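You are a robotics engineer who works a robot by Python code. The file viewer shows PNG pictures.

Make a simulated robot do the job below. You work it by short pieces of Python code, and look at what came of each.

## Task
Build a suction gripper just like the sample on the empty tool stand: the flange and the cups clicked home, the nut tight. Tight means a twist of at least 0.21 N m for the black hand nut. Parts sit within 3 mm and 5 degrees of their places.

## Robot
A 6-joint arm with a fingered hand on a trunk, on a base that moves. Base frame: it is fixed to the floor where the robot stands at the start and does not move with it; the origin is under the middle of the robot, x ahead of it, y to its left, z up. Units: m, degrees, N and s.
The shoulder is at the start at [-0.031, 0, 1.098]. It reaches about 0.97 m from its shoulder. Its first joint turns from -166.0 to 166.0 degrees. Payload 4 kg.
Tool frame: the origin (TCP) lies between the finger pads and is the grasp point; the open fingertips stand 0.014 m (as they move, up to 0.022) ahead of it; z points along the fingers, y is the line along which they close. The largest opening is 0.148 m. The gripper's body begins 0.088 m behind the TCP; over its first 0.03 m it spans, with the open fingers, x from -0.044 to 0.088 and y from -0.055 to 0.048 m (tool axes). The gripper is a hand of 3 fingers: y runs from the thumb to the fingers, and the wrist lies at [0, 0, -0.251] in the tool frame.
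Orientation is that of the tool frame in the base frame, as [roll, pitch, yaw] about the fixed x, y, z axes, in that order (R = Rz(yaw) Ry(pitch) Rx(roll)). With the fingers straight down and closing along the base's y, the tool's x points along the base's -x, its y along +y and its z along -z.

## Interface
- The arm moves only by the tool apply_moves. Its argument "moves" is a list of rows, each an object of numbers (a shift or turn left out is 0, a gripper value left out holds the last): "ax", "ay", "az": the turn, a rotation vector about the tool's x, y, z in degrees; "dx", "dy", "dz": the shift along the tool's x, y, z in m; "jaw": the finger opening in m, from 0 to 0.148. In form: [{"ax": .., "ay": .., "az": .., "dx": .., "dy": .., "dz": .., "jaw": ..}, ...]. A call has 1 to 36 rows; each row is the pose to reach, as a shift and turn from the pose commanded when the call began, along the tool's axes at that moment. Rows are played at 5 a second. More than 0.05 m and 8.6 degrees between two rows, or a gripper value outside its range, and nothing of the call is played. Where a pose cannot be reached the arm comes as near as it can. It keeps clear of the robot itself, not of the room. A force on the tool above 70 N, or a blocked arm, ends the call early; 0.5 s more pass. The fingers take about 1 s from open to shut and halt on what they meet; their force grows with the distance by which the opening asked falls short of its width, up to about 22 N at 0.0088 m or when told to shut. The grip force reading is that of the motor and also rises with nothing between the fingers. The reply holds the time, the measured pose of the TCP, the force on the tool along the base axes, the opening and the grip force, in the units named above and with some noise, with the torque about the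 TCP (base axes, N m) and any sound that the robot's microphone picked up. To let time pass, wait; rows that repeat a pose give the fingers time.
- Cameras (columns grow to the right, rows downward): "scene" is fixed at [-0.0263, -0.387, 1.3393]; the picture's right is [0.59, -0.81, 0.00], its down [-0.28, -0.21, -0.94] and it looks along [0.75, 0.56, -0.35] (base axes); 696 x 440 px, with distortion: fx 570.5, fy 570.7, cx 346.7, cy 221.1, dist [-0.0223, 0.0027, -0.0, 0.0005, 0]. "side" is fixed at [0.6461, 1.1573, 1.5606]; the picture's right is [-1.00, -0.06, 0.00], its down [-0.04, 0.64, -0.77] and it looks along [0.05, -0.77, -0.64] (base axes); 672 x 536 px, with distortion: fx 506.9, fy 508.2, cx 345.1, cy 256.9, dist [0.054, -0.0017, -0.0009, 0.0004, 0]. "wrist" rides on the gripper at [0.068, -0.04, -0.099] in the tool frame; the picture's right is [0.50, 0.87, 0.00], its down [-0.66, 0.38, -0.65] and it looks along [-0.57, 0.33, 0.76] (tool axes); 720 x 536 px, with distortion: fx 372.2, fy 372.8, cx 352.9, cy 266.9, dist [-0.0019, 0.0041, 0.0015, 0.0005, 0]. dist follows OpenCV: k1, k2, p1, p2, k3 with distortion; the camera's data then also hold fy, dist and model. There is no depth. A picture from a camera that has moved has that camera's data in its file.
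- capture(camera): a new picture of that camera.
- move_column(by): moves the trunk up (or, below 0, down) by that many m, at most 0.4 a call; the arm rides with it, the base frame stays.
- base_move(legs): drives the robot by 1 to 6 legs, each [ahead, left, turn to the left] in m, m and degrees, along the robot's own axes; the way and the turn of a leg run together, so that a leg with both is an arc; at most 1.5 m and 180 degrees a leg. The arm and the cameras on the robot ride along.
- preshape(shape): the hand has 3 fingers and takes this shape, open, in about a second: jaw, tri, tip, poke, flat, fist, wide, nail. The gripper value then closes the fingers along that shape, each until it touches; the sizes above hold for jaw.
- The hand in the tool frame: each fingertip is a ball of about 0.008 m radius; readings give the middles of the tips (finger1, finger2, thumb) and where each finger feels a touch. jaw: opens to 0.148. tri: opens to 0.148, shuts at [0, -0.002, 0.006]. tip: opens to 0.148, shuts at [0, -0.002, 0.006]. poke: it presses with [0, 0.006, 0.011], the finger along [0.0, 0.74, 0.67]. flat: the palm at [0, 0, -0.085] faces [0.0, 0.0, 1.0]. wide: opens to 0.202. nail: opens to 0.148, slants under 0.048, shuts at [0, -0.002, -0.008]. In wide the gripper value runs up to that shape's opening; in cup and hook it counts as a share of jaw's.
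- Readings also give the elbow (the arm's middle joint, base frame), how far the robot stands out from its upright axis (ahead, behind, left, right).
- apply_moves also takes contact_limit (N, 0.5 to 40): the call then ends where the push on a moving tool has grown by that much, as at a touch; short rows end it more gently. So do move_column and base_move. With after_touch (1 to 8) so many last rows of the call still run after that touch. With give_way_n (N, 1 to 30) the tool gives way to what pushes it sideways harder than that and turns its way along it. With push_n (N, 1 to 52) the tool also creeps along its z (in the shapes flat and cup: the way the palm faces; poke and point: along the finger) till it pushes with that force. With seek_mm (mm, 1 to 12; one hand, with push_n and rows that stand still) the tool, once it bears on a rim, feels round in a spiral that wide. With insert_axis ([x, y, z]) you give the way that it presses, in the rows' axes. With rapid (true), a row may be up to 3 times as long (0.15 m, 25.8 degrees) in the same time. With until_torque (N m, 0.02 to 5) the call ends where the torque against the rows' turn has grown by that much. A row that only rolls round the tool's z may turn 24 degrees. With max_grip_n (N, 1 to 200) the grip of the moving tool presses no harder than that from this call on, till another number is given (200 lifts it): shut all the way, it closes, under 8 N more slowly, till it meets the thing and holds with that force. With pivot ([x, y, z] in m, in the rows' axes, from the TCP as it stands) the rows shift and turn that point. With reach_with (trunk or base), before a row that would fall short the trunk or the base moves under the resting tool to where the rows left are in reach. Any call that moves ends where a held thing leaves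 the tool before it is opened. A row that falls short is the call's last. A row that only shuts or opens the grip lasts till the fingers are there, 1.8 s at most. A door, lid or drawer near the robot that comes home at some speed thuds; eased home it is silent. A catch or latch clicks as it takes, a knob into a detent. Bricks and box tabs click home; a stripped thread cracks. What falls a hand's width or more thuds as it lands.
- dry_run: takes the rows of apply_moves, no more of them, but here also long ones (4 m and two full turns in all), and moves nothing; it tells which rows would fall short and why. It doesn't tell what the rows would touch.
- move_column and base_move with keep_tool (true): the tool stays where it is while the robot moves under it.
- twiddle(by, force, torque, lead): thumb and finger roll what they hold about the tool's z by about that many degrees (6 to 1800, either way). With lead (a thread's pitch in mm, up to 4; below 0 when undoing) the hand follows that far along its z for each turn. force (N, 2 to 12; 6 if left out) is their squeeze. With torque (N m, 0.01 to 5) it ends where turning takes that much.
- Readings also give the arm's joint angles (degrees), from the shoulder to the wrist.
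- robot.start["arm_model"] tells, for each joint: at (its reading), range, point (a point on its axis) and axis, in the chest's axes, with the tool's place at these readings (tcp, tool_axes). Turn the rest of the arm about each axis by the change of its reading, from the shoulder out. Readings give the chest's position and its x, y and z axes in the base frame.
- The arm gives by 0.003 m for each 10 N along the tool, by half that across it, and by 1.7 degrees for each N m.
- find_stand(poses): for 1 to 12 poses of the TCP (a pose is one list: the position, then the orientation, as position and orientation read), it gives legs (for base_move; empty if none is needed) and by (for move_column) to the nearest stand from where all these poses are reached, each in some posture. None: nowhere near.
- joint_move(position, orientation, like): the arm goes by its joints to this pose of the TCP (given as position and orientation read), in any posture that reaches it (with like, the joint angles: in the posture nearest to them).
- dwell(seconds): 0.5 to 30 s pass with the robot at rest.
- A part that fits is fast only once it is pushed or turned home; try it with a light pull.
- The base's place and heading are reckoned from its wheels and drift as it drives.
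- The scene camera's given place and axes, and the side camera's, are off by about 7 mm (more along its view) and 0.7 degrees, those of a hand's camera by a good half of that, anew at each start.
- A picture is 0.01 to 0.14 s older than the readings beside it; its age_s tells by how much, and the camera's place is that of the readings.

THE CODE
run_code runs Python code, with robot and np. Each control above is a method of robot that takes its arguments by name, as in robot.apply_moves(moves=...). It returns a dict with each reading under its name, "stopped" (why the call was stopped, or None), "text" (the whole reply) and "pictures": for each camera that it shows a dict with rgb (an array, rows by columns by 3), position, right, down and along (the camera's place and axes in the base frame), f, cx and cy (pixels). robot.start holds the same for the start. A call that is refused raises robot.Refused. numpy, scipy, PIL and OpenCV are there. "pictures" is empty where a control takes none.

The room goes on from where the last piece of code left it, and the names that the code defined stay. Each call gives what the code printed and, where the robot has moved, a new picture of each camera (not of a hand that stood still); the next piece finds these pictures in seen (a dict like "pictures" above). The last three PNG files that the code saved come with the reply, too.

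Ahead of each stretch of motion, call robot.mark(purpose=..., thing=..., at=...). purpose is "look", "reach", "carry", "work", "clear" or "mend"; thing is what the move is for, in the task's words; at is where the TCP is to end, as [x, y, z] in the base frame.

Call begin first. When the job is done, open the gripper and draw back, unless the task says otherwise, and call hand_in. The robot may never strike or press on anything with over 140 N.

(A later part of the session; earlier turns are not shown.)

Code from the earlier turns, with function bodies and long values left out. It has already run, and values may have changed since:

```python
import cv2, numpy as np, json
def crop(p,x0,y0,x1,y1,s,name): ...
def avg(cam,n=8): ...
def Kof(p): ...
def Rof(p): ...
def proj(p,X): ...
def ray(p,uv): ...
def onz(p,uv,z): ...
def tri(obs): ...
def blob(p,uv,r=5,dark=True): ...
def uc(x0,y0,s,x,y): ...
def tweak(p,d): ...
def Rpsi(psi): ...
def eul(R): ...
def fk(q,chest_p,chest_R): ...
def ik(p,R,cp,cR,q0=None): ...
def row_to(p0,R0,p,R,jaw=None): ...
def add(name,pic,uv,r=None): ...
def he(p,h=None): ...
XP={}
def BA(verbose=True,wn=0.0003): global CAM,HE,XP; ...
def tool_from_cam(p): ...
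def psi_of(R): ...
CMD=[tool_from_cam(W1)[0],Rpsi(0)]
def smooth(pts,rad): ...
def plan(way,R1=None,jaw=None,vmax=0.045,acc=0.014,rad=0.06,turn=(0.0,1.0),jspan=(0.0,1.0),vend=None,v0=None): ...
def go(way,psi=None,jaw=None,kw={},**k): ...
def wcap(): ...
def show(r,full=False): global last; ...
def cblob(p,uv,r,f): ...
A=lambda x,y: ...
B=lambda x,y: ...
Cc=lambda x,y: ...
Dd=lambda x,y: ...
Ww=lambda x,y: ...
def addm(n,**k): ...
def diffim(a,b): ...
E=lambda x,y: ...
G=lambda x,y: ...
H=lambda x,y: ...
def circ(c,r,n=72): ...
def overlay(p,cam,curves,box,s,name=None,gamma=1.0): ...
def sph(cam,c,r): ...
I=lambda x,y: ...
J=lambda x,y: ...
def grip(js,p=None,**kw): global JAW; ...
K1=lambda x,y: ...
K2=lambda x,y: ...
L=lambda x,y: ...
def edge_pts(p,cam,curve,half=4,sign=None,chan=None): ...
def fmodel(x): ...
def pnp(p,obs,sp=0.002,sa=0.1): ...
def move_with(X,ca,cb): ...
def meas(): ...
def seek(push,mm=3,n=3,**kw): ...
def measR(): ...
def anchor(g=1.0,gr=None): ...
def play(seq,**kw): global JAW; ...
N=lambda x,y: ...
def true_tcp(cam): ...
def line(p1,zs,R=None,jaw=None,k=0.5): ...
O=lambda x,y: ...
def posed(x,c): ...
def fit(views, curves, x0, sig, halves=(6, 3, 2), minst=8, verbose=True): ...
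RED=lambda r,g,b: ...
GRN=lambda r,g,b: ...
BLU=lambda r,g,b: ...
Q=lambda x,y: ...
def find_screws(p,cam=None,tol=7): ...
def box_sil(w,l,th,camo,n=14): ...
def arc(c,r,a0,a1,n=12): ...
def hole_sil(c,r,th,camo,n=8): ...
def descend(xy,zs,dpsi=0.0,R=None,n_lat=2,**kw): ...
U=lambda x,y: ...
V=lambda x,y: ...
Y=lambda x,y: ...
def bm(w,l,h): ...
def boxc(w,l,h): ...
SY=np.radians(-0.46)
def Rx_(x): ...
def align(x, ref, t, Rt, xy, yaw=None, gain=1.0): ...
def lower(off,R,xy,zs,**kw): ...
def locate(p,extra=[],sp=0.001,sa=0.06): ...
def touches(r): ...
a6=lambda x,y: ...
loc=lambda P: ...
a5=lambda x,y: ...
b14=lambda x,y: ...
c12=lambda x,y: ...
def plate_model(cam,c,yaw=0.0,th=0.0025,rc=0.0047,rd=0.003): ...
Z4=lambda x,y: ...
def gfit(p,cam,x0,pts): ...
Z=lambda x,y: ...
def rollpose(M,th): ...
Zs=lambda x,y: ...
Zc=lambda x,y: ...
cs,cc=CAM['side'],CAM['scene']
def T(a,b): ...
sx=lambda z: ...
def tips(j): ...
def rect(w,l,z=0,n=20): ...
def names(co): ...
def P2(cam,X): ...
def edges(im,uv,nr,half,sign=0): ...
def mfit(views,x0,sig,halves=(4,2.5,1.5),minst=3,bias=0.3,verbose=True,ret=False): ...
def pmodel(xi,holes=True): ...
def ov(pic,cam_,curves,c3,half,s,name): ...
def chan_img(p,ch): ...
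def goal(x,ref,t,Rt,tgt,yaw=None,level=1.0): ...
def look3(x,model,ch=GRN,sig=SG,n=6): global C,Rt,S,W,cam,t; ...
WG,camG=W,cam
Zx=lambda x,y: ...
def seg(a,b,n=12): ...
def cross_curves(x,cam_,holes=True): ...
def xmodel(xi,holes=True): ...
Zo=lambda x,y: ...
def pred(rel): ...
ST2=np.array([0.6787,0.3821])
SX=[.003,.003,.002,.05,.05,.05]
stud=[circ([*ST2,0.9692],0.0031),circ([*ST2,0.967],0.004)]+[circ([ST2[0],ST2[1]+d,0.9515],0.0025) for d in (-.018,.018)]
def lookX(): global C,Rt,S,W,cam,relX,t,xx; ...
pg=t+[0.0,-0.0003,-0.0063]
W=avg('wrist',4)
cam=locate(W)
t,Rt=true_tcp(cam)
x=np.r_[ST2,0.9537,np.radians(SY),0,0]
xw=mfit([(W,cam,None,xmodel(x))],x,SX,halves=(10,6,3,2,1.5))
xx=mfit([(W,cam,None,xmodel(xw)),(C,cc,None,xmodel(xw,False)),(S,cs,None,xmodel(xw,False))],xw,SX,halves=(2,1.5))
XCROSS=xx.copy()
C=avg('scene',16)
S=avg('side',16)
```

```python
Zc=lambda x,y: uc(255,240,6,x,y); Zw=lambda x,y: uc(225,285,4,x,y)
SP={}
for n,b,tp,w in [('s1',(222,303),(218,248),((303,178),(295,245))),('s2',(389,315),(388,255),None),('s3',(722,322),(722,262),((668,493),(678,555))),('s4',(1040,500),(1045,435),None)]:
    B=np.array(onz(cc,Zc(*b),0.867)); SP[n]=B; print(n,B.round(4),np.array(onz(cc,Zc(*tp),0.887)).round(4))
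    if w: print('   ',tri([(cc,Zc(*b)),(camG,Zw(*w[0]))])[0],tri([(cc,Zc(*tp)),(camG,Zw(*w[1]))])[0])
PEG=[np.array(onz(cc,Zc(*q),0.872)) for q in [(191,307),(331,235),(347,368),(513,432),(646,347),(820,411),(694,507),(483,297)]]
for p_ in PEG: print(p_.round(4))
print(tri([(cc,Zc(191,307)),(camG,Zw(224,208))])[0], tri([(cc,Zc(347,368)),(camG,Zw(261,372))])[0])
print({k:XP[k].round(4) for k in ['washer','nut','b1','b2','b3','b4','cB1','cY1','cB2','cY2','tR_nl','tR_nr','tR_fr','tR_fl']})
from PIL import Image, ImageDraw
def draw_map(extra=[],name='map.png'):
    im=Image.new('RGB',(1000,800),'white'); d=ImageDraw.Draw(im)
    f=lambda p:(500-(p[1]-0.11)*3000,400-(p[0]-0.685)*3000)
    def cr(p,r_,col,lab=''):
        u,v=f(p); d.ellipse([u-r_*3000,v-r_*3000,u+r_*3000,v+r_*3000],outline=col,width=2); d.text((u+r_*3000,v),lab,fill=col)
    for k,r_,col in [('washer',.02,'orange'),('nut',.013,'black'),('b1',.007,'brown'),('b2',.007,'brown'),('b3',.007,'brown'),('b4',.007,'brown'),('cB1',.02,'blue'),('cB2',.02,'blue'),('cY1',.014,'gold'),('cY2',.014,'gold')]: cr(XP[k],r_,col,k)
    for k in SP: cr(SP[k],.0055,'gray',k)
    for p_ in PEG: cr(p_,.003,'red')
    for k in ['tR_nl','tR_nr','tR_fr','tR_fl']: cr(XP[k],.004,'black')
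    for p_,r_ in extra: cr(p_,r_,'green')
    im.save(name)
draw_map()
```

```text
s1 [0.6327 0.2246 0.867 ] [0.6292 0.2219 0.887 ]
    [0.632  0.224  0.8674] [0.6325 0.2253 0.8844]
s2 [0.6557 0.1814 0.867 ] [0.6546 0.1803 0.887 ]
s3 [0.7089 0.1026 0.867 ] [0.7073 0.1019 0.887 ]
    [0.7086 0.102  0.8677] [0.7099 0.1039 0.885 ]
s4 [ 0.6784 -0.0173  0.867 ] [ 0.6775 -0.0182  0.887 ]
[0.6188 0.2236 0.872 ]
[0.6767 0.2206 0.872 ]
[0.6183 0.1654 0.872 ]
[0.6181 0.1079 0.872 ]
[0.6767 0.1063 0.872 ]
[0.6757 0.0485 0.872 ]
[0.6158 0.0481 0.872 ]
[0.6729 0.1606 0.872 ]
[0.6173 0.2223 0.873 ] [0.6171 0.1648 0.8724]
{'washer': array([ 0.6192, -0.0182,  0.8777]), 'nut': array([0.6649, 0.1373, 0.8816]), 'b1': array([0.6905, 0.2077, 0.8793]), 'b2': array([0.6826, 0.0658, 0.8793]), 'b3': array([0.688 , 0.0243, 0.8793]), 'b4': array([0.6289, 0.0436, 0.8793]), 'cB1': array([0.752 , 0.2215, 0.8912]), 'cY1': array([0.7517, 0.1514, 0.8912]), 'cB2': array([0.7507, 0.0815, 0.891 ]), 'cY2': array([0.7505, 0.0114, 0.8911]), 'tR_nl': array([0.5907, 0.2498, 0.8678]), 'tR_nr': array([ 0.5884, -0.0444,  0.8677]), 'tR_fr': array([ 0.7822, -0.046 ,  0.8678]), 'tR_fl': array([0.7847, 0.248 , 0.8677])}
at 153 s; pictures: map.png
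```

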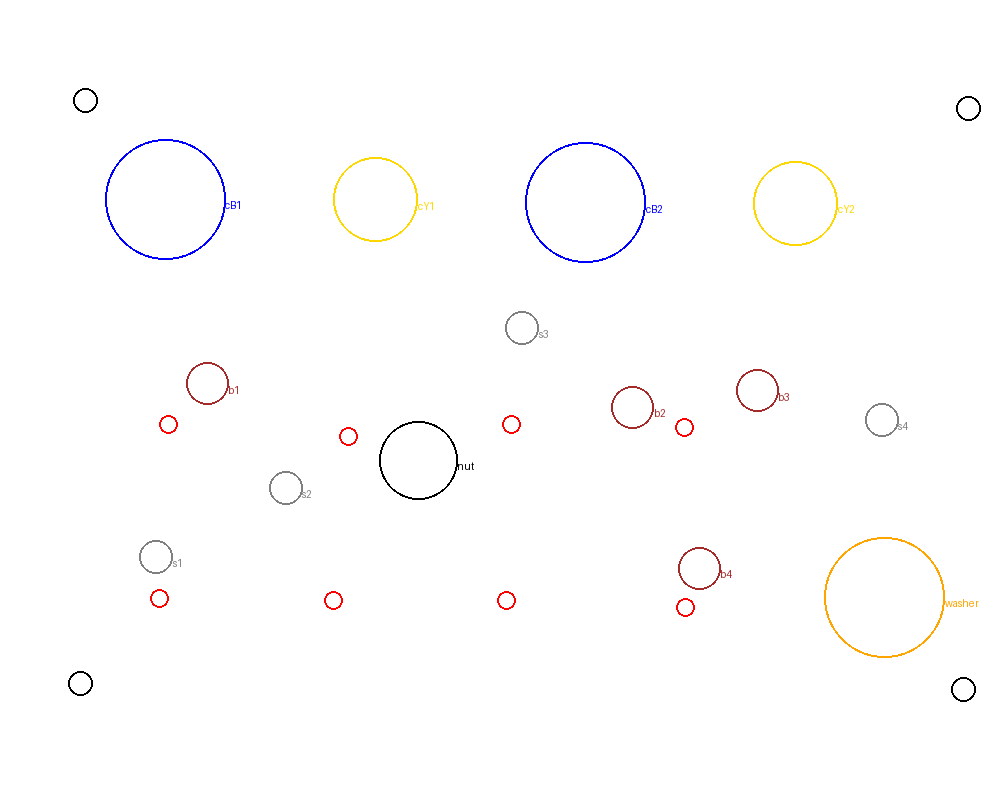

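```python
PEG=[np.array([x_-0.008*(0.22-y_),y_,0.872]) for x_ in (0.6180,0.6770) for y_ in (0.2225,0.1645,0.1065,0.0485)]
CMD[0]=t.copy(); CMD[1]=Rt.copy()
tg=np.array([0.6192,-0.0182,0.903])
robot.mark(purpose='reach',thing='orange washer',at=list(tg))
r=go([t+[0,0,0.062],np.array([0.665,0.24,1.025]),tg+[0.004,0.03,0.05],tg+[0,0,0.025],tg],psi=-60,jaw=0.056,rad=0.03,turn=(0.2,0.8),jspan=(0.4,0.6))
W=avg('wrist',5); C=avg('scene',6); S=avg('side',6); cam=locate(W); t,Rt=true_tcp(cam); print(t,psi_of(Rt))
def ring_sil(r_,z0,z1,co,n=24,inner=False):
    """silhouette arcs of a short cylinder (z0 top, z1 bottom) seen from co (object frame)"""
    a0=np.arctan2(co[1],co[0]); a=np.linspace(-1.45,1.45,n)
    near=np.c_[r_*np.cos(a0+a),r_*np.sin(a0+a),np.full(n,z0 if inner else z1)]
    far=np.c_[r_*np.cos(a0+np.pi+a),r_*np.sin(a0+np.pi+a),np.full(n,z0)]
    return [near,far]
def wmodel(xi,holes=True,R_=0.020,th=0.0025):
    cache={}
    def m(x,cam_):
        if id(cam_) not in cache:
            co=Rx_(xi).T@(np.array(cam_['position'])-xi[:3])
            cache[id(cam_)]=ring_sil(R_,0,-th,co)+(ring_sil(0.0047,0,-th,co,10,True) if holes else [])
        return [posed(x,c) for c in cache[id(cam_)]]
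    return m
ORG=lambda r_,g,b: r_-b
x0=np.r_[XP['washer'],0,0,0]
xw=mfit([(W,cam,ORG,wmodel(x0)),(C,cc,ORG,wmodel(x0,False)),(S,cs,ORG,wmodel(x0,False))],x0,[.002,.002,.001,.001,.01,.01])
overlay(W,cam,wmodel(xw)(xw,cam),(260,100,460,280),5,'o.png')
```

```text
clock=156.5 position=[0.6179, -0.0192, 0.9068] orientation=[-179.8, 0.2, 120.0] force=[0.0, -0.1, -0.2] moment=[0.02, -0.01, -0.02] gripper_width=0.0548 finger_force=0.1 fingertips=[[0.0301, 0.0185, 0.0056], [-0.0313, 0.0185, 0.0063], [0.0004, -0.0352, 0.0064]] 
   cam-tcp [ 0.6186 -0.0186  0.9051] psi -60.19 zaxis [-0.0019 -0.0045 -1.    ] cmd [ 0.6192 -0.0182  0.903 ] -60.0
['tR_fr']
pnp mm [ 0.2469 -0.0081  0.4363] deg [-0.0017 -0.0079  0.0008] res [0. 0.]
[ 0.6189 -0.0186  0.9055] -60.18935776138358
mfit [ 0.6197 -0.0181  0.8777] [0.   0.34 0.98] [] n [61, 31, 32] bias [-0.26 -0.2   0.06] med 0.17
at 156 s; pictures: scene, wrist, side, o.png
```

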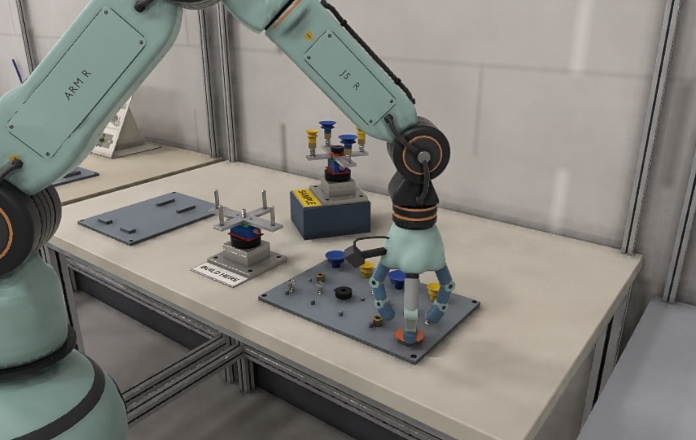

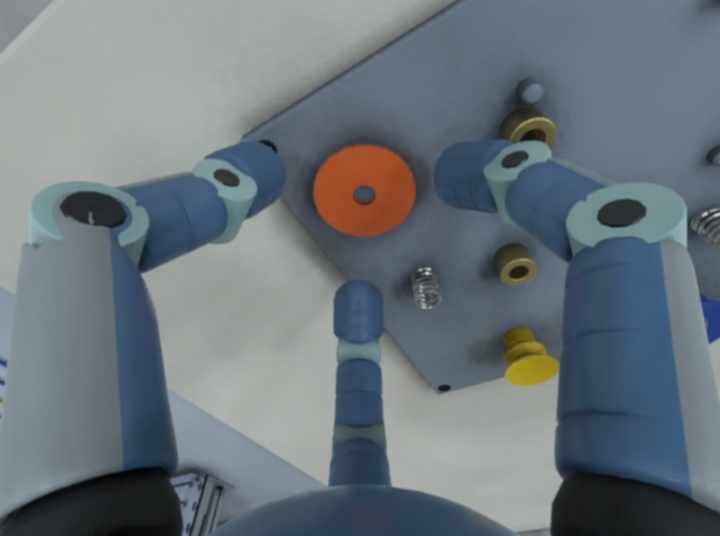

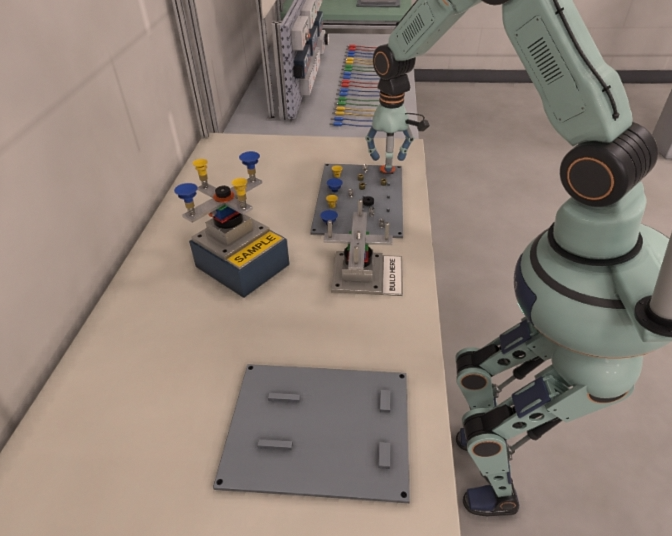

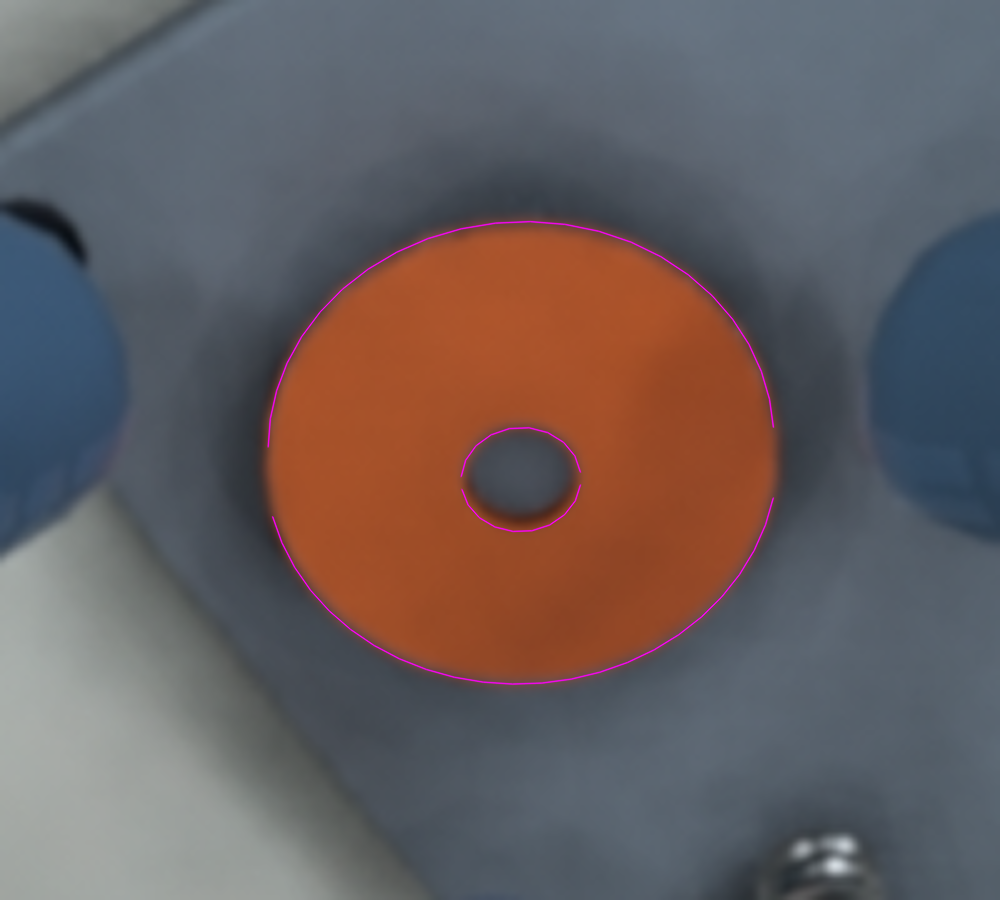

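```python
WT1,camT1=W,cam
CMD[0]=t.copy(); CMD[1]=Rt.copy()
robot.mark(purpose='reach',thing='orange washer',at=[xw[0],xw[1],0.8825])
r=descend(xw[:2],[0.902,0.896,0.890,0.886,0.884,0.8828],R=Rpsi(-60),contact_limit=3)
W=avg('wrist',4); cam=locate(W); t,Rt=true_tcp(cam); print(t,psi_of(Rt))
xw2=mfit([(W,cam,ORG,wmodel(xw))],xw,[.002,.002,.0003,.001,.005,.005]); print((t-xw2[:3])*1000)
```

```text
clock=158.2 position=[0.6205, -0.0176, 0.8838] orientation=[179.8, 0.2, 120.4] force=[0.0, -0.5, -0.2] moment=[0.01, 0.01, 0.01] gripper_width=0.0548 finger_force=0.0 fingertips=[[0.0301, 0.0185, 0.0056], [-0.0313, 0.0185, 0.0063], [0.0004, -0.0352, 0.0064]] 
   cam-tcp [ 0.6188 -0.0188  0.883 ] psi -59.69 zaxis [ 0.0056  0.0003 -1.    ] cmd [ 0.6197 -0.0181  0.8828] -60.0
[]
Traceback (most recent call last):
  File "code45", line 3, in locate
    o=find_screws(p)+extra;print([k for k,_ in o]);return pnp(p,o,sp,sa)
                                                          ~~~^^^^^^^^^^^
  File "code26", line 8, in pnp
    s=least_squares(f,np.zeros(6),x_scale=0.001,loss='soft_l1');print('pnp mm',s.x[:3]*1e3,'deg',np.degrees(s.x[3:]),'res',np.round(s.fun[:-6]*0.4,1))
  File "code26", line 7, in <lambda>
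    f=lambda d:np.r_[((np.atleast_2d(proj(tweak(c0,d),X))-uv)/0.4).ravel(),d[:3]/sp,d[3:]/np.radians(sa)]
                                     ~~~~^^^^^^^^^^^^^^^
  File "code4", line 9, in proj
    X=np.atleast_2d(np.array(X,float)); c=(X-p['position'])@Rof(p).T
                                           ~^~~~~~~~~~~~~~
ValueError: operands could not be broadcast together with shapes (1,0) (3,)
at 158 s; pictures: scene, wrist, side
```

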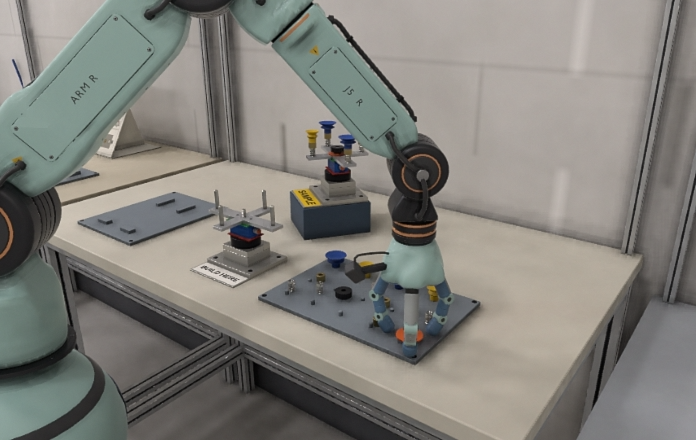

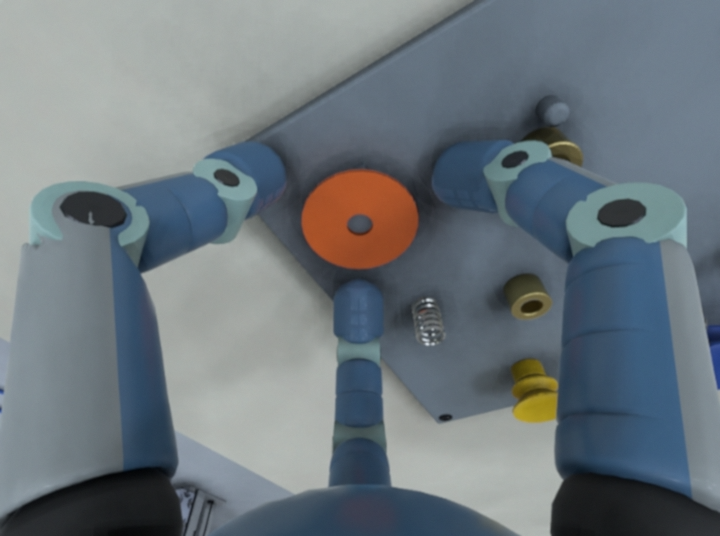

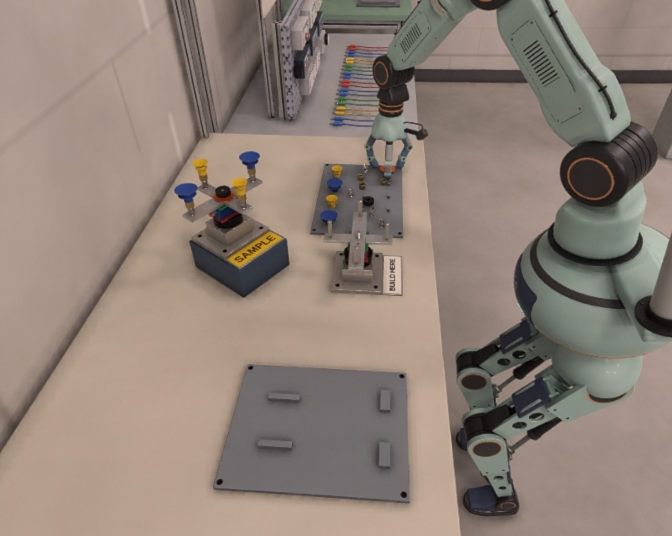

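```python
def loc(p):
    o=find_screws(p)
    return locate(p) if len(o) else he(p)
WT2=W
cam=loc(W); camT2=cam; t,Rt=true_tcp(cam); print(t,psi_of(Rt))
xw2=mfit([(W,cam,ORG,wmodel(xw))],xw,[.002,.002,.002,.001,.003,.003]); print((t-xw2[:3])*1000)
CMD[0]=t.copy(); CMD[1]=Rt.copy()
pg=xw2[:3]+[0,0,0.0045]
print(pg-t)
```

```text
[ 0.6188 -0.0188  0.883 ] -59.68848668522344
mfit [ 0.6182 -0.0194  0.8767] [-0.    0.34  0.98] [] n [61] bias [0.08] med 0.15
[0.6102 0.6031 6.226 ]
[-0.0006 -0.0006 -0.0017]
at 158 s; pictures: none, as the robot has not moved
```

```python
pg=t+[-0.0003,-0.0003,-0.0011]
robot.mark(purpose='reach',thing='orange washer',at=list(pg))
r=grip([0.048,0.0],p=pg,max_grip_n=4)
W=avg('wrist',4); cam=loc(W); t,Rt=true_tcp(cam); print(t,psi_of(Rt))
xw2=mfit([(W,cam,ORG,wmodel(xw2))],xw2,[.002,.002,.002,.001,.03,.03]); print((t-xw2[:3])*1000)
```

```text
clock=159.4 position=[0.6203, -0.0176, 0.8837] orientation=[179.8, 0.2, 120.4] force=[0.5, -0.5, 1.1] moment=[0.08, -0.02, 0.01] gripper_width=0.0359 finger_force=3.5 fingertips=[[0.0235, 0.0134, 0.0061], [-0.0232, 0.014, 0.0059], [0.0004, -0.0264, 0.0055]] 
   > touch: [[0.0214, 0.0104, 0.0101], [-0.0181, 0.0115, 0.0094], [0.0004, -0.0221, 0.0087]]
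   cam-tcp [ 0.6187 -0.0188  0.8829] psi -59.69 zaxis [ 0.0056  0.0007 -1.    ] cmd [ 0.6185 -0.0191  0.8819] -59.69
[ 0.6187 -0.0188  0.8829] -59.68928499136814
mfit [ 0.6188 -0.0194  0.8765] [-0.    0.33  0.57] [] n [56] bias [0.05] med 0.16
[-0.0955  0.5571  6.3243]
at 159 s; pictures: scene, wrist, side
```

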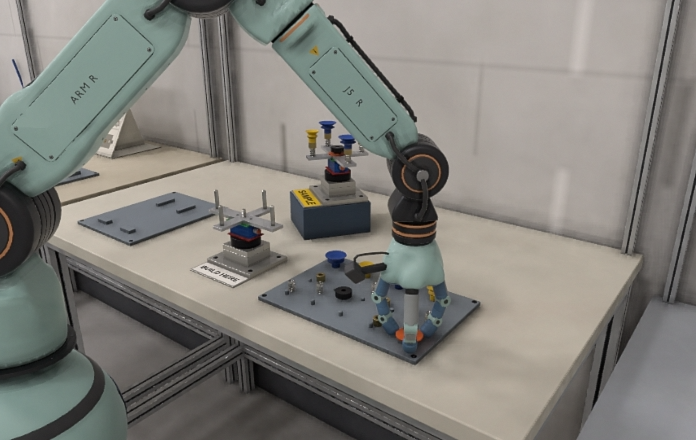

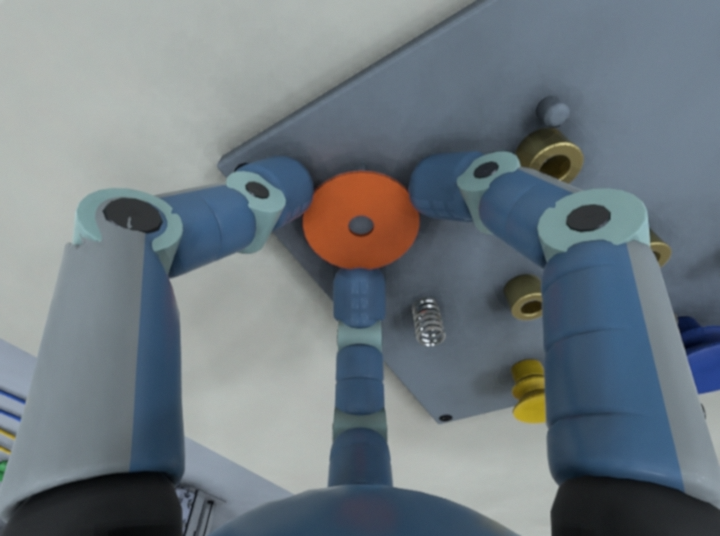

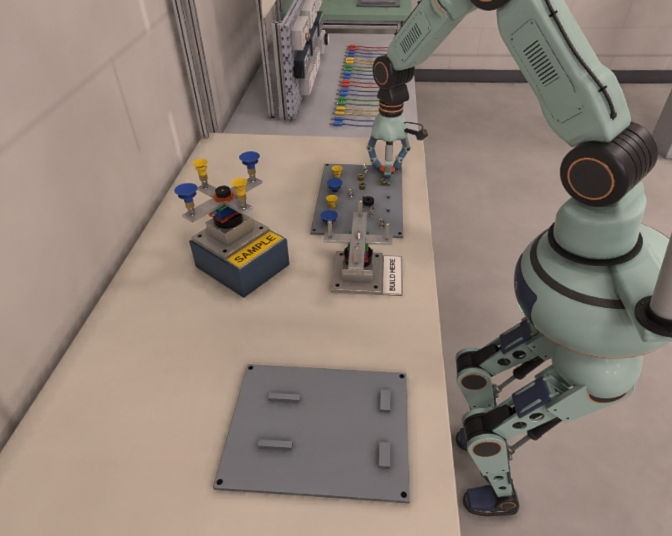

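```python
CMD[0]=t.copy(); CMD[1]=Rt.copy()
robot.mark(purpose='carry',thing='orange washer',at=list(t+[0,0,0.006]))
r=play([(t+[0,0,z],Rt,None) for z in (0.003,0.006)])
W=avg('wrist',4); cam=loc(W); t,Rt=true_tcp(cam); print(t,psi_of(Rt))
xw2[2]+=0.005
xw2=mfit([(W,cam,ORG,wmodel(xw2))],xw2,[.002,.002,.002,.001,.05,.05]); print((t-xw2[:3])*1000)
```

```text
clock=160.1 position=[0.6194, -0.0181, 0.888] orientation=[179.8, 0.2, 120.4] force=[0.5, -0.1, 0.3] moment=[-0.03, 0.05, -0.04] gripper_width=0.0373 finger_force=4.1 fingertips=[[0.0231, 0.0127, 0.0051], [-0.0214, 0.0135, 0.0055], [0.0004, -0.0264, 0.0055]] 
   > touch: [[0.0184, 0.009, 0.005], [-0.0163, 0.0102, 0.0055], [-0.0012, -0.0196, 0.0056]]
   cam-tcp [ 0.6195 -0.0161  0.887 ] psi -59.57 zaxis [ 0.0065  0.0006 -1.    ] cmd [ 0.6187 -0.0188  0.8889] -59.69
[ 0.6195 -0.0161  0.887 ] -59.57250365250165
mfit [ 0.6193 -0.0168  0.8814] [-0.    0.57  0.89] [] n [51] bias [0.21] med 0.16
[0.2484 0.7496 5.6527]
at 160 s; pictures: scene, wrist, side
```

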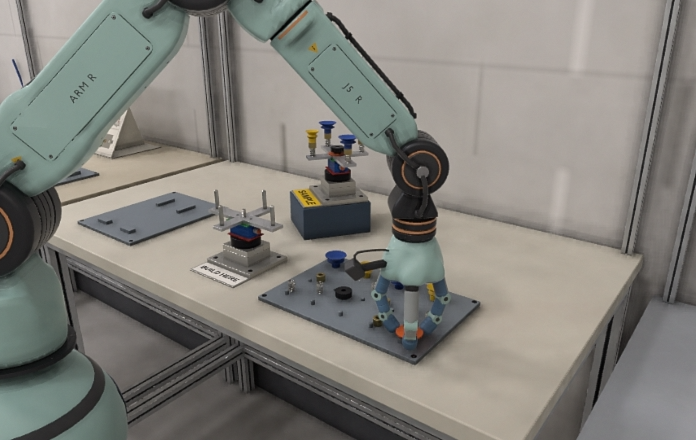

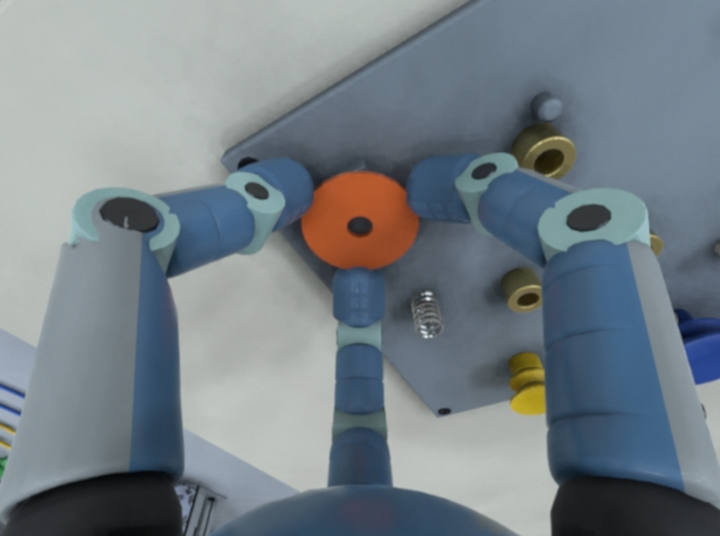

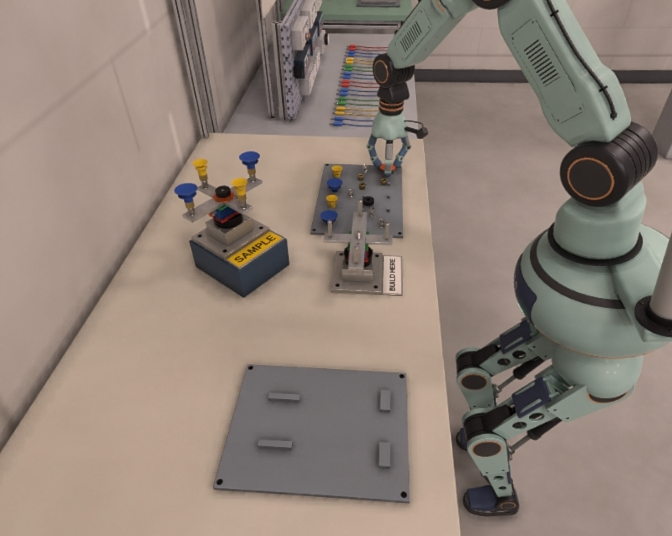

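```python
CMD[0]=t.copy(); CMD[1]=Rt.copy()
relW=(Rt.T@(xw2[:3]-t), Rt.T@Rx_(xw2))
def locX(p,verbose=True):
    c=loc(p)
    x=mfit([(p,c,None,xmodel(XCROSS,False))],XCROSS,[.0015,.0015,.001,.002,.002,.002],halves=(4,2,1.5),verbose=verbose)
    dR=Rx_(XCROSS)@Rx_(x).T
    c=dict(c); c['position']=XCROSS[:3]+dR@(np.array(c['position'])-x[:3])
    for k in ('right','down','along'): c[k]=dR@np.array(c[k])
    if verbose: print('locX shift mm',((XCROSS[:3]-x[:3])*1000).round(2))
    return c
pg=np.array([ST2[0]-0.0005,ST2[1]+0.0006,0.981])
robot.mark(purpose='carry',thing='orange washer',at=list(pg))
r=go([t+[0,0,0.04],np.array([0.655,0.20,1.02]),pg+[0,-0.02,0.042],pg+[0,0,0.025],pg],psi=-60,rad=0.025,vmax=0.04,acc=0.012)
def lookW():
    global W,C,S,cam,t,Rt,xw,relW
    W=avg('wrist',4); C=avg('scene',6); S=avg('side',6); cam=locX(W); t,Rt=true_tcp(cam); print(t,psi_of(Rt))
    x=pred(relW); x[3]=0
    x=mfit([(W,cam,ORG,wmodel(x))],x,[.002,.002,.001,.001,.05,.05])
    xw=mfit([(W,cam,ORG,wmodel(x)),(C,cc,ORG,wmodel(x,False)),(S,cs,ORG,wmodel(x,False))],x,[.002,.002,.002,.001,.05,.05],halves=(2,1.5))
    relW=(Rt.T@(xw[:3]-t), Rt.T@Rx_(xw)); print('off',(xw[:2]-ST2)*1000,(t-xw[:3])*1000)
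    overlay(W,cam,wmodel(xw)(xw,cam)+stud[:2],(290,160,430,290),7,'o.png',gamma=0.7)
lookW()
```

```text
clock=163.5 position=[0.6812, 0.381, 0.9793] orientation=[-179.6, -0.2, 120.0] force=[0.1, 0.0, -0.3] moment=[-0.03, 0.02, -0.03] gripper_width=0.0373 finger_force=4.0 fingertips=[[0.0231, 0.0127, 0.0051], [-0.0214, 0.0135, 0.0055], [0.0004, -0.0264, 0.0055]] 
   > touch: [[0.0172, 0.0087, 0.0053], [-0.0156, 0.0104, 0.0056], [-0.0011, -0.0196, 0.006]]
   cam-tcp [0.6798 0.3819 0.9794] psi -59.96 zaxis [-0.0092 -0.0011 -1.    ] cmd [0.6782 0.3827 0.981 ] -60.0
['tR_nl', 'tR_fl', 'sa_nr']
pnp mm [ 1.1608 -0.3147  0.0196] deg [ 0.0071 -0.0371 -0.0293] res [ 0.1 -0.1  0.   0.2 -0.2  0.1]
mfit [0.6788 0.3824 0.9536] [-0.12  0.04  0.12] [] n [76] bias [0.14] med 0.14
locX shift mm [ 0.24 -0.07 -0.02]
[0.6813 0.3815 0.9795] -60.09854995961957
mfit [0.6814 0.3805 0.973 ] [0.   0.91 1.83] [] n [56] bias [0.47] med 0.16
mfit [0.6804 0.3812 0.9749] [0.   1.   2.73] [] n [52, 25, 30] bias [-0.03 -0.47 -0.12] med 0.23
off [ 1.7135 -0.9159] [0.8711 0.2812 4.5373]
at 163 s; pictures: scene, wrist, side, o.png
```

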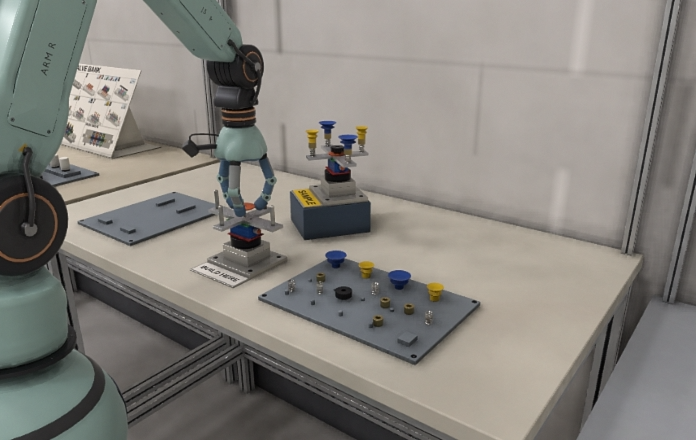

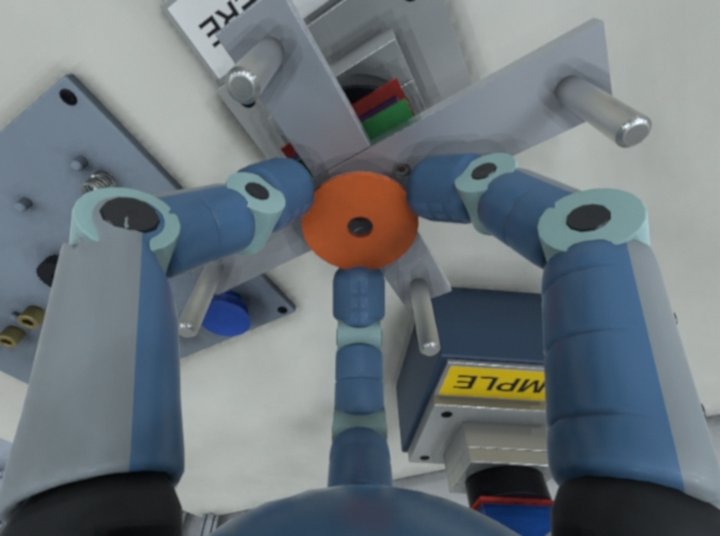

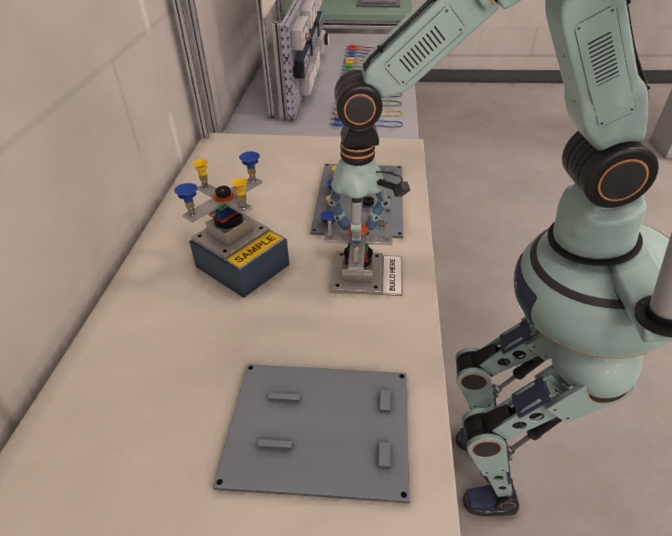

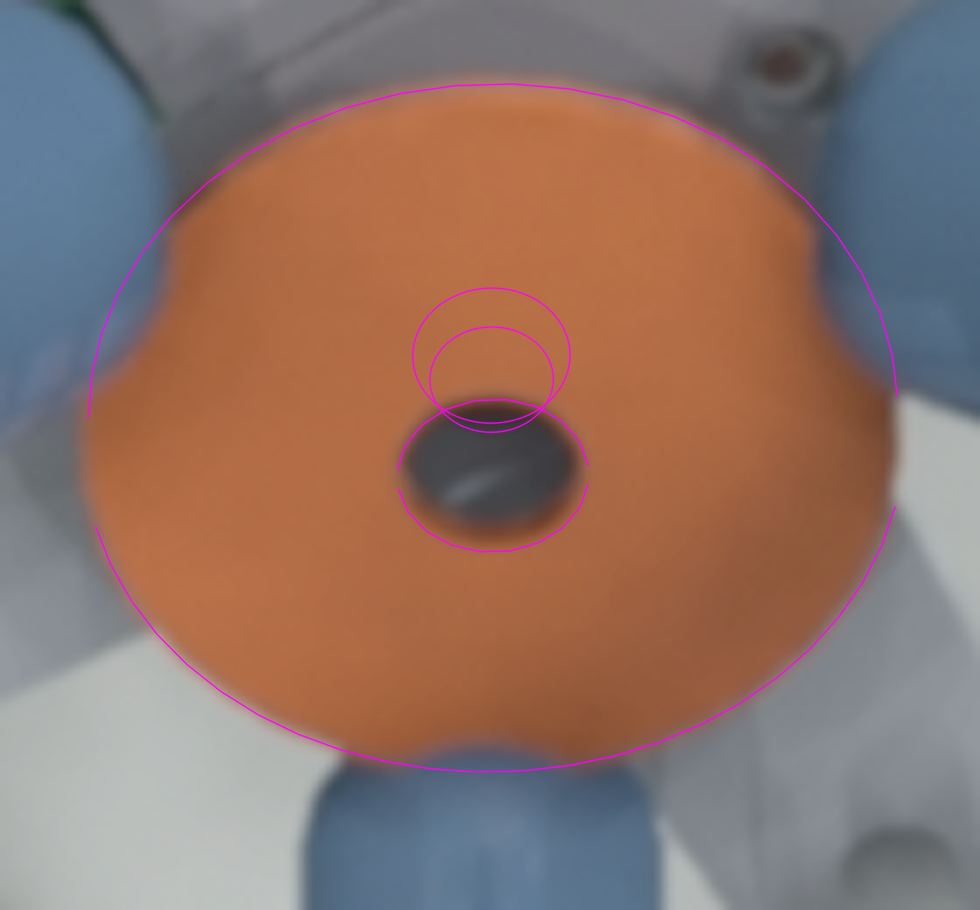

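```python
def ring_sil(r_,z0,z1,co,n=24,inner=False):
    a0=np.arctan2(co[1],co[0]); a=np.linspace(-1.45,1.45,n) if not inner else np.linspace(-1.2,1.2,n)
    near=np.c_[r_*np.cos(a0+a),r_*np.sin(a0+a),np.full(n,z0 if inner else z1)]
    far=np.c_[r_*np.cos(a0+np.pi+a),r_*np.sin(a0+np.pi+a),np.full(n,z1 if inner else z0)]
    return [near,far]
x=mfit([(W,cam,ORG,wmodel(xw))],xw,[.002,.002,.002,.001,.05,.05])
x=mfit([(W,cam,ORG,wmodel(x)),(C,cc,ORG,wmodel(x,False)),(S,cs,ORG,wmodel(x,False))],x,[.002,.002,.002,.001,.05,.05],halves=(2,1.5))
CMD[0]=t.copy(); CMD[1]=Rt.copy()
xw[:3]=[0.6805,0.3813,0.9747]
pg,Rg=goal(xw,[0,0,-0.0025],t,Rt,[ST2[0],ST2[1],0.9707],level=0.5)
print(pg-t)
robot.mark(purpose='carry',thing='orange washer',at=list(pg))
r=play([(t+(pg-t)*0.6,Rg,None),(pg,Rg,None)])
lookW()
```

```text
mfit [0.681  0.3808 0.974 ] [0.   0.27 1.98] [] n [58] bias [-0.08] med 0.23
mfit [0.6805 0.3812 0.975 ] [0.   0.2  2.38] [] n [58, 25, 30] bias [-0.35 -0.48 -0.15] med 0.22
[-0.0019  0.0008 -0.0015]
clock=164.3 position=[0.6797, 0.3801, 0.9796] orientation=[179.3, 1.2, 120.0] force=[0.4, 0.1, -0.4] moment=[-0.01, -0.03, 0.0] gripper_width=0.0373 finger_force=4.7 fingertips=[[0.0231, 0.0127, 0.0051], [-0.0214, 0.0135, 0.0055], [0.0004, -0.0264, 0.0055]] 
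   > touch: [[0.0173, 0.009, 0.0051], [-0.0155, 0.01, 0.0052], [-0.0004, -0.0201, 0.0065]]
   cam-tcp [0.6782 0.3813 0.9796] psi -60.09 zaxis [ 0.0182 -0.0095 -0.9998] cmd [0.6794 0.3823 0.978 ] -60.1
['tR_nl', 'tR_fl', 'sa_nr']
pnp mm [ 1.0307  0.8507 -0.2203] deg [ 0.0062 -0.007   0.0149] res [ 0.  -0.   0.1  0.1 -0.  -0.1]
mfit [0.6788 0.3822 0.9539] [-0.18  0.09  0.18] [] n [78] bias [0.17] med 0.12
locX shift mm [ 0.18  0.06 -0.3 ]
[0.6794 0.3823 0.9791] -60.111764753700285
mfit [0.6792 0.3816 0.9739] [ 0.   -0.05  0.36] [] n [58] bias [-0.2] med 0.26
mfit [0.6788 0.3819 0.9746] [ 0.   -0.33  0.75] [] n [58, 25, 29] bias [-0.37 -0.47 -0.16] med 0.2
off [ 0.0927 -0.1757] [0.654  0.3407 4.5547]
at 164 s; pictures: scene, wrist, side, o.png
```

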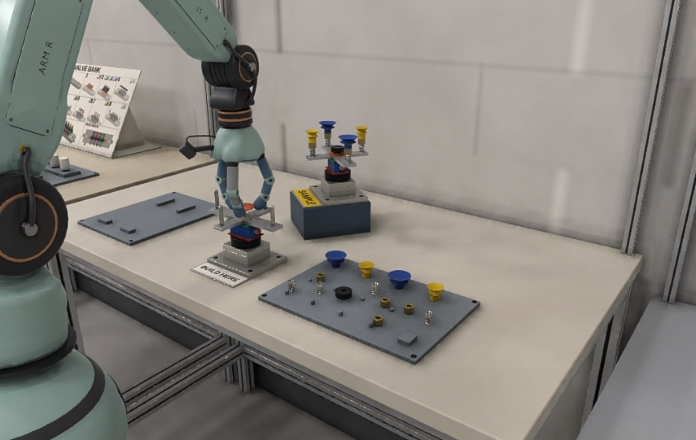

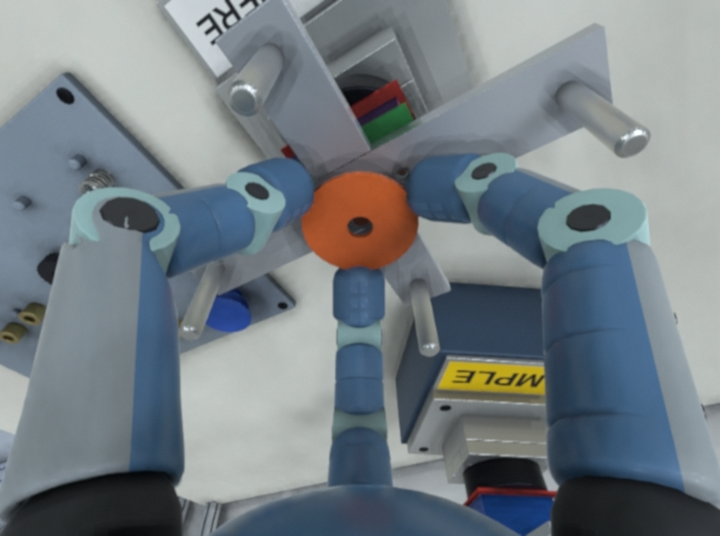

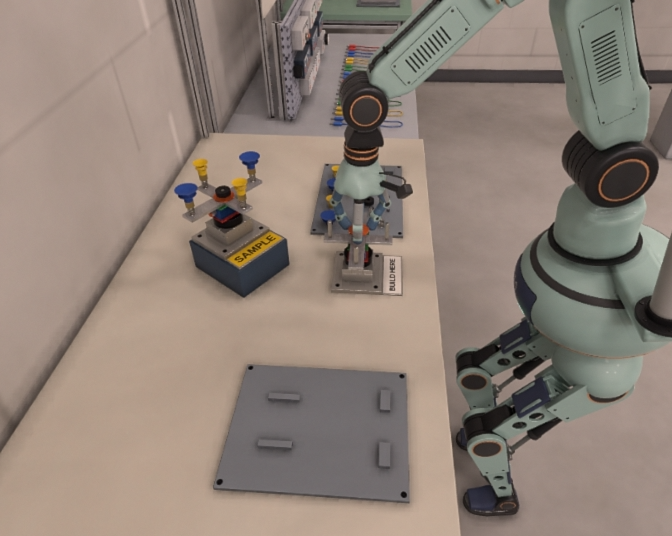

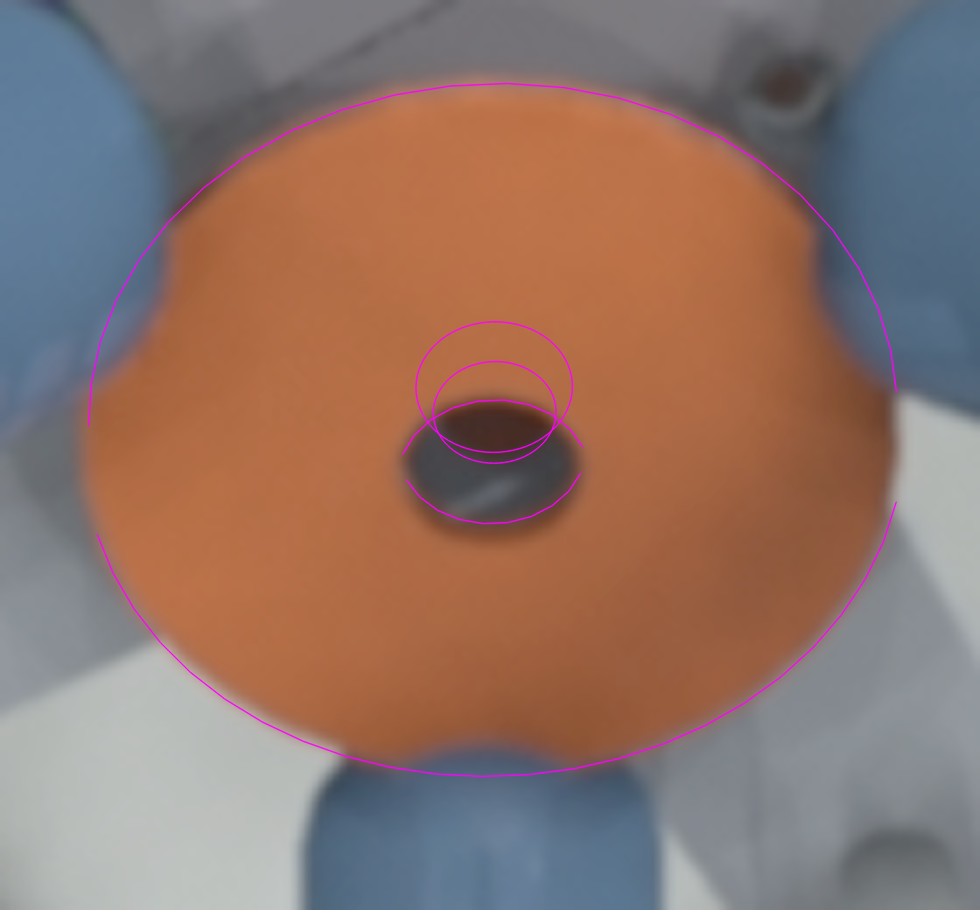

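```python
CMD[0]=t.copy(); CMD[1]=Rt.copy(); p0=t.copy(); Rg=Rt.copy()
robot.mark(purpose='carry',thing='orange washer',at=list(p0-[0,0,0.0088]))
r=play([(p0+[0,0.0001,-z],Rg,None) for z in (0.002,0.004,0.0058)])
lookW()
```

```text
clock=165.2 position=[0.6792, 0.3823, 0.9749] orientation=[179.2, 1.2, 120.0] force=[-0.2, -0.7, 1.8] moment=[-0.01, -0.01, 0.0] gripper_width=0.0363 finger_force=4.1 fingertips=[[0.0227, 0.0118, 0.0063], [-0.0206, 0.0123, 0.0068], [0.0004, -0.0264, 0.0055]] 
   > touch: [[0.0179, 0.0091, 0.0062], [-0.0161, 0.0099, 0.0056], [-0.0008, -0.0199, 0.0063]]
   cam-tcp [0.6791 0.3812 0.9741] psi -60.07 zaxis [ 0.0169 -0.0103 -0.9998] cmd [0.6794 0.3824 0.9733] -60.11
['tR_nl', 'tR_fl', 'sa_nr']
pnp mm [-0.0136  0.767   0.8332] deg [ 0.0075 -0.0238 -0.0159] res [ 0.  -0.2  0.1  0.3 -0.1  0.1]
mfit [0.6791 0.3823 0.9538] [-0.18  0.08  0.2 ] [] n [77] bias [0.14] med 0.14
locX shift mm [-0.09 -0.04 -0.22]
[0.679  0.3819 0.9747] -60.12410918939703
mfit [0.6787 0.3813 0.9697] [ 0.   -1.06 -0.08] [] n [58] bias [-0.19] med 0.22
mfit [0.6782 0.3817 0.9705] [ 0.   -1.76  0.33] [] n [58, 24, 31] bias [-0.32 -0.36 -0.23] med 0.19
off [-0.4737 -0.3717] [0.8076 0.1517 4.1976]
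at 165 s; pictures: scene, wrist, side, o.png
```

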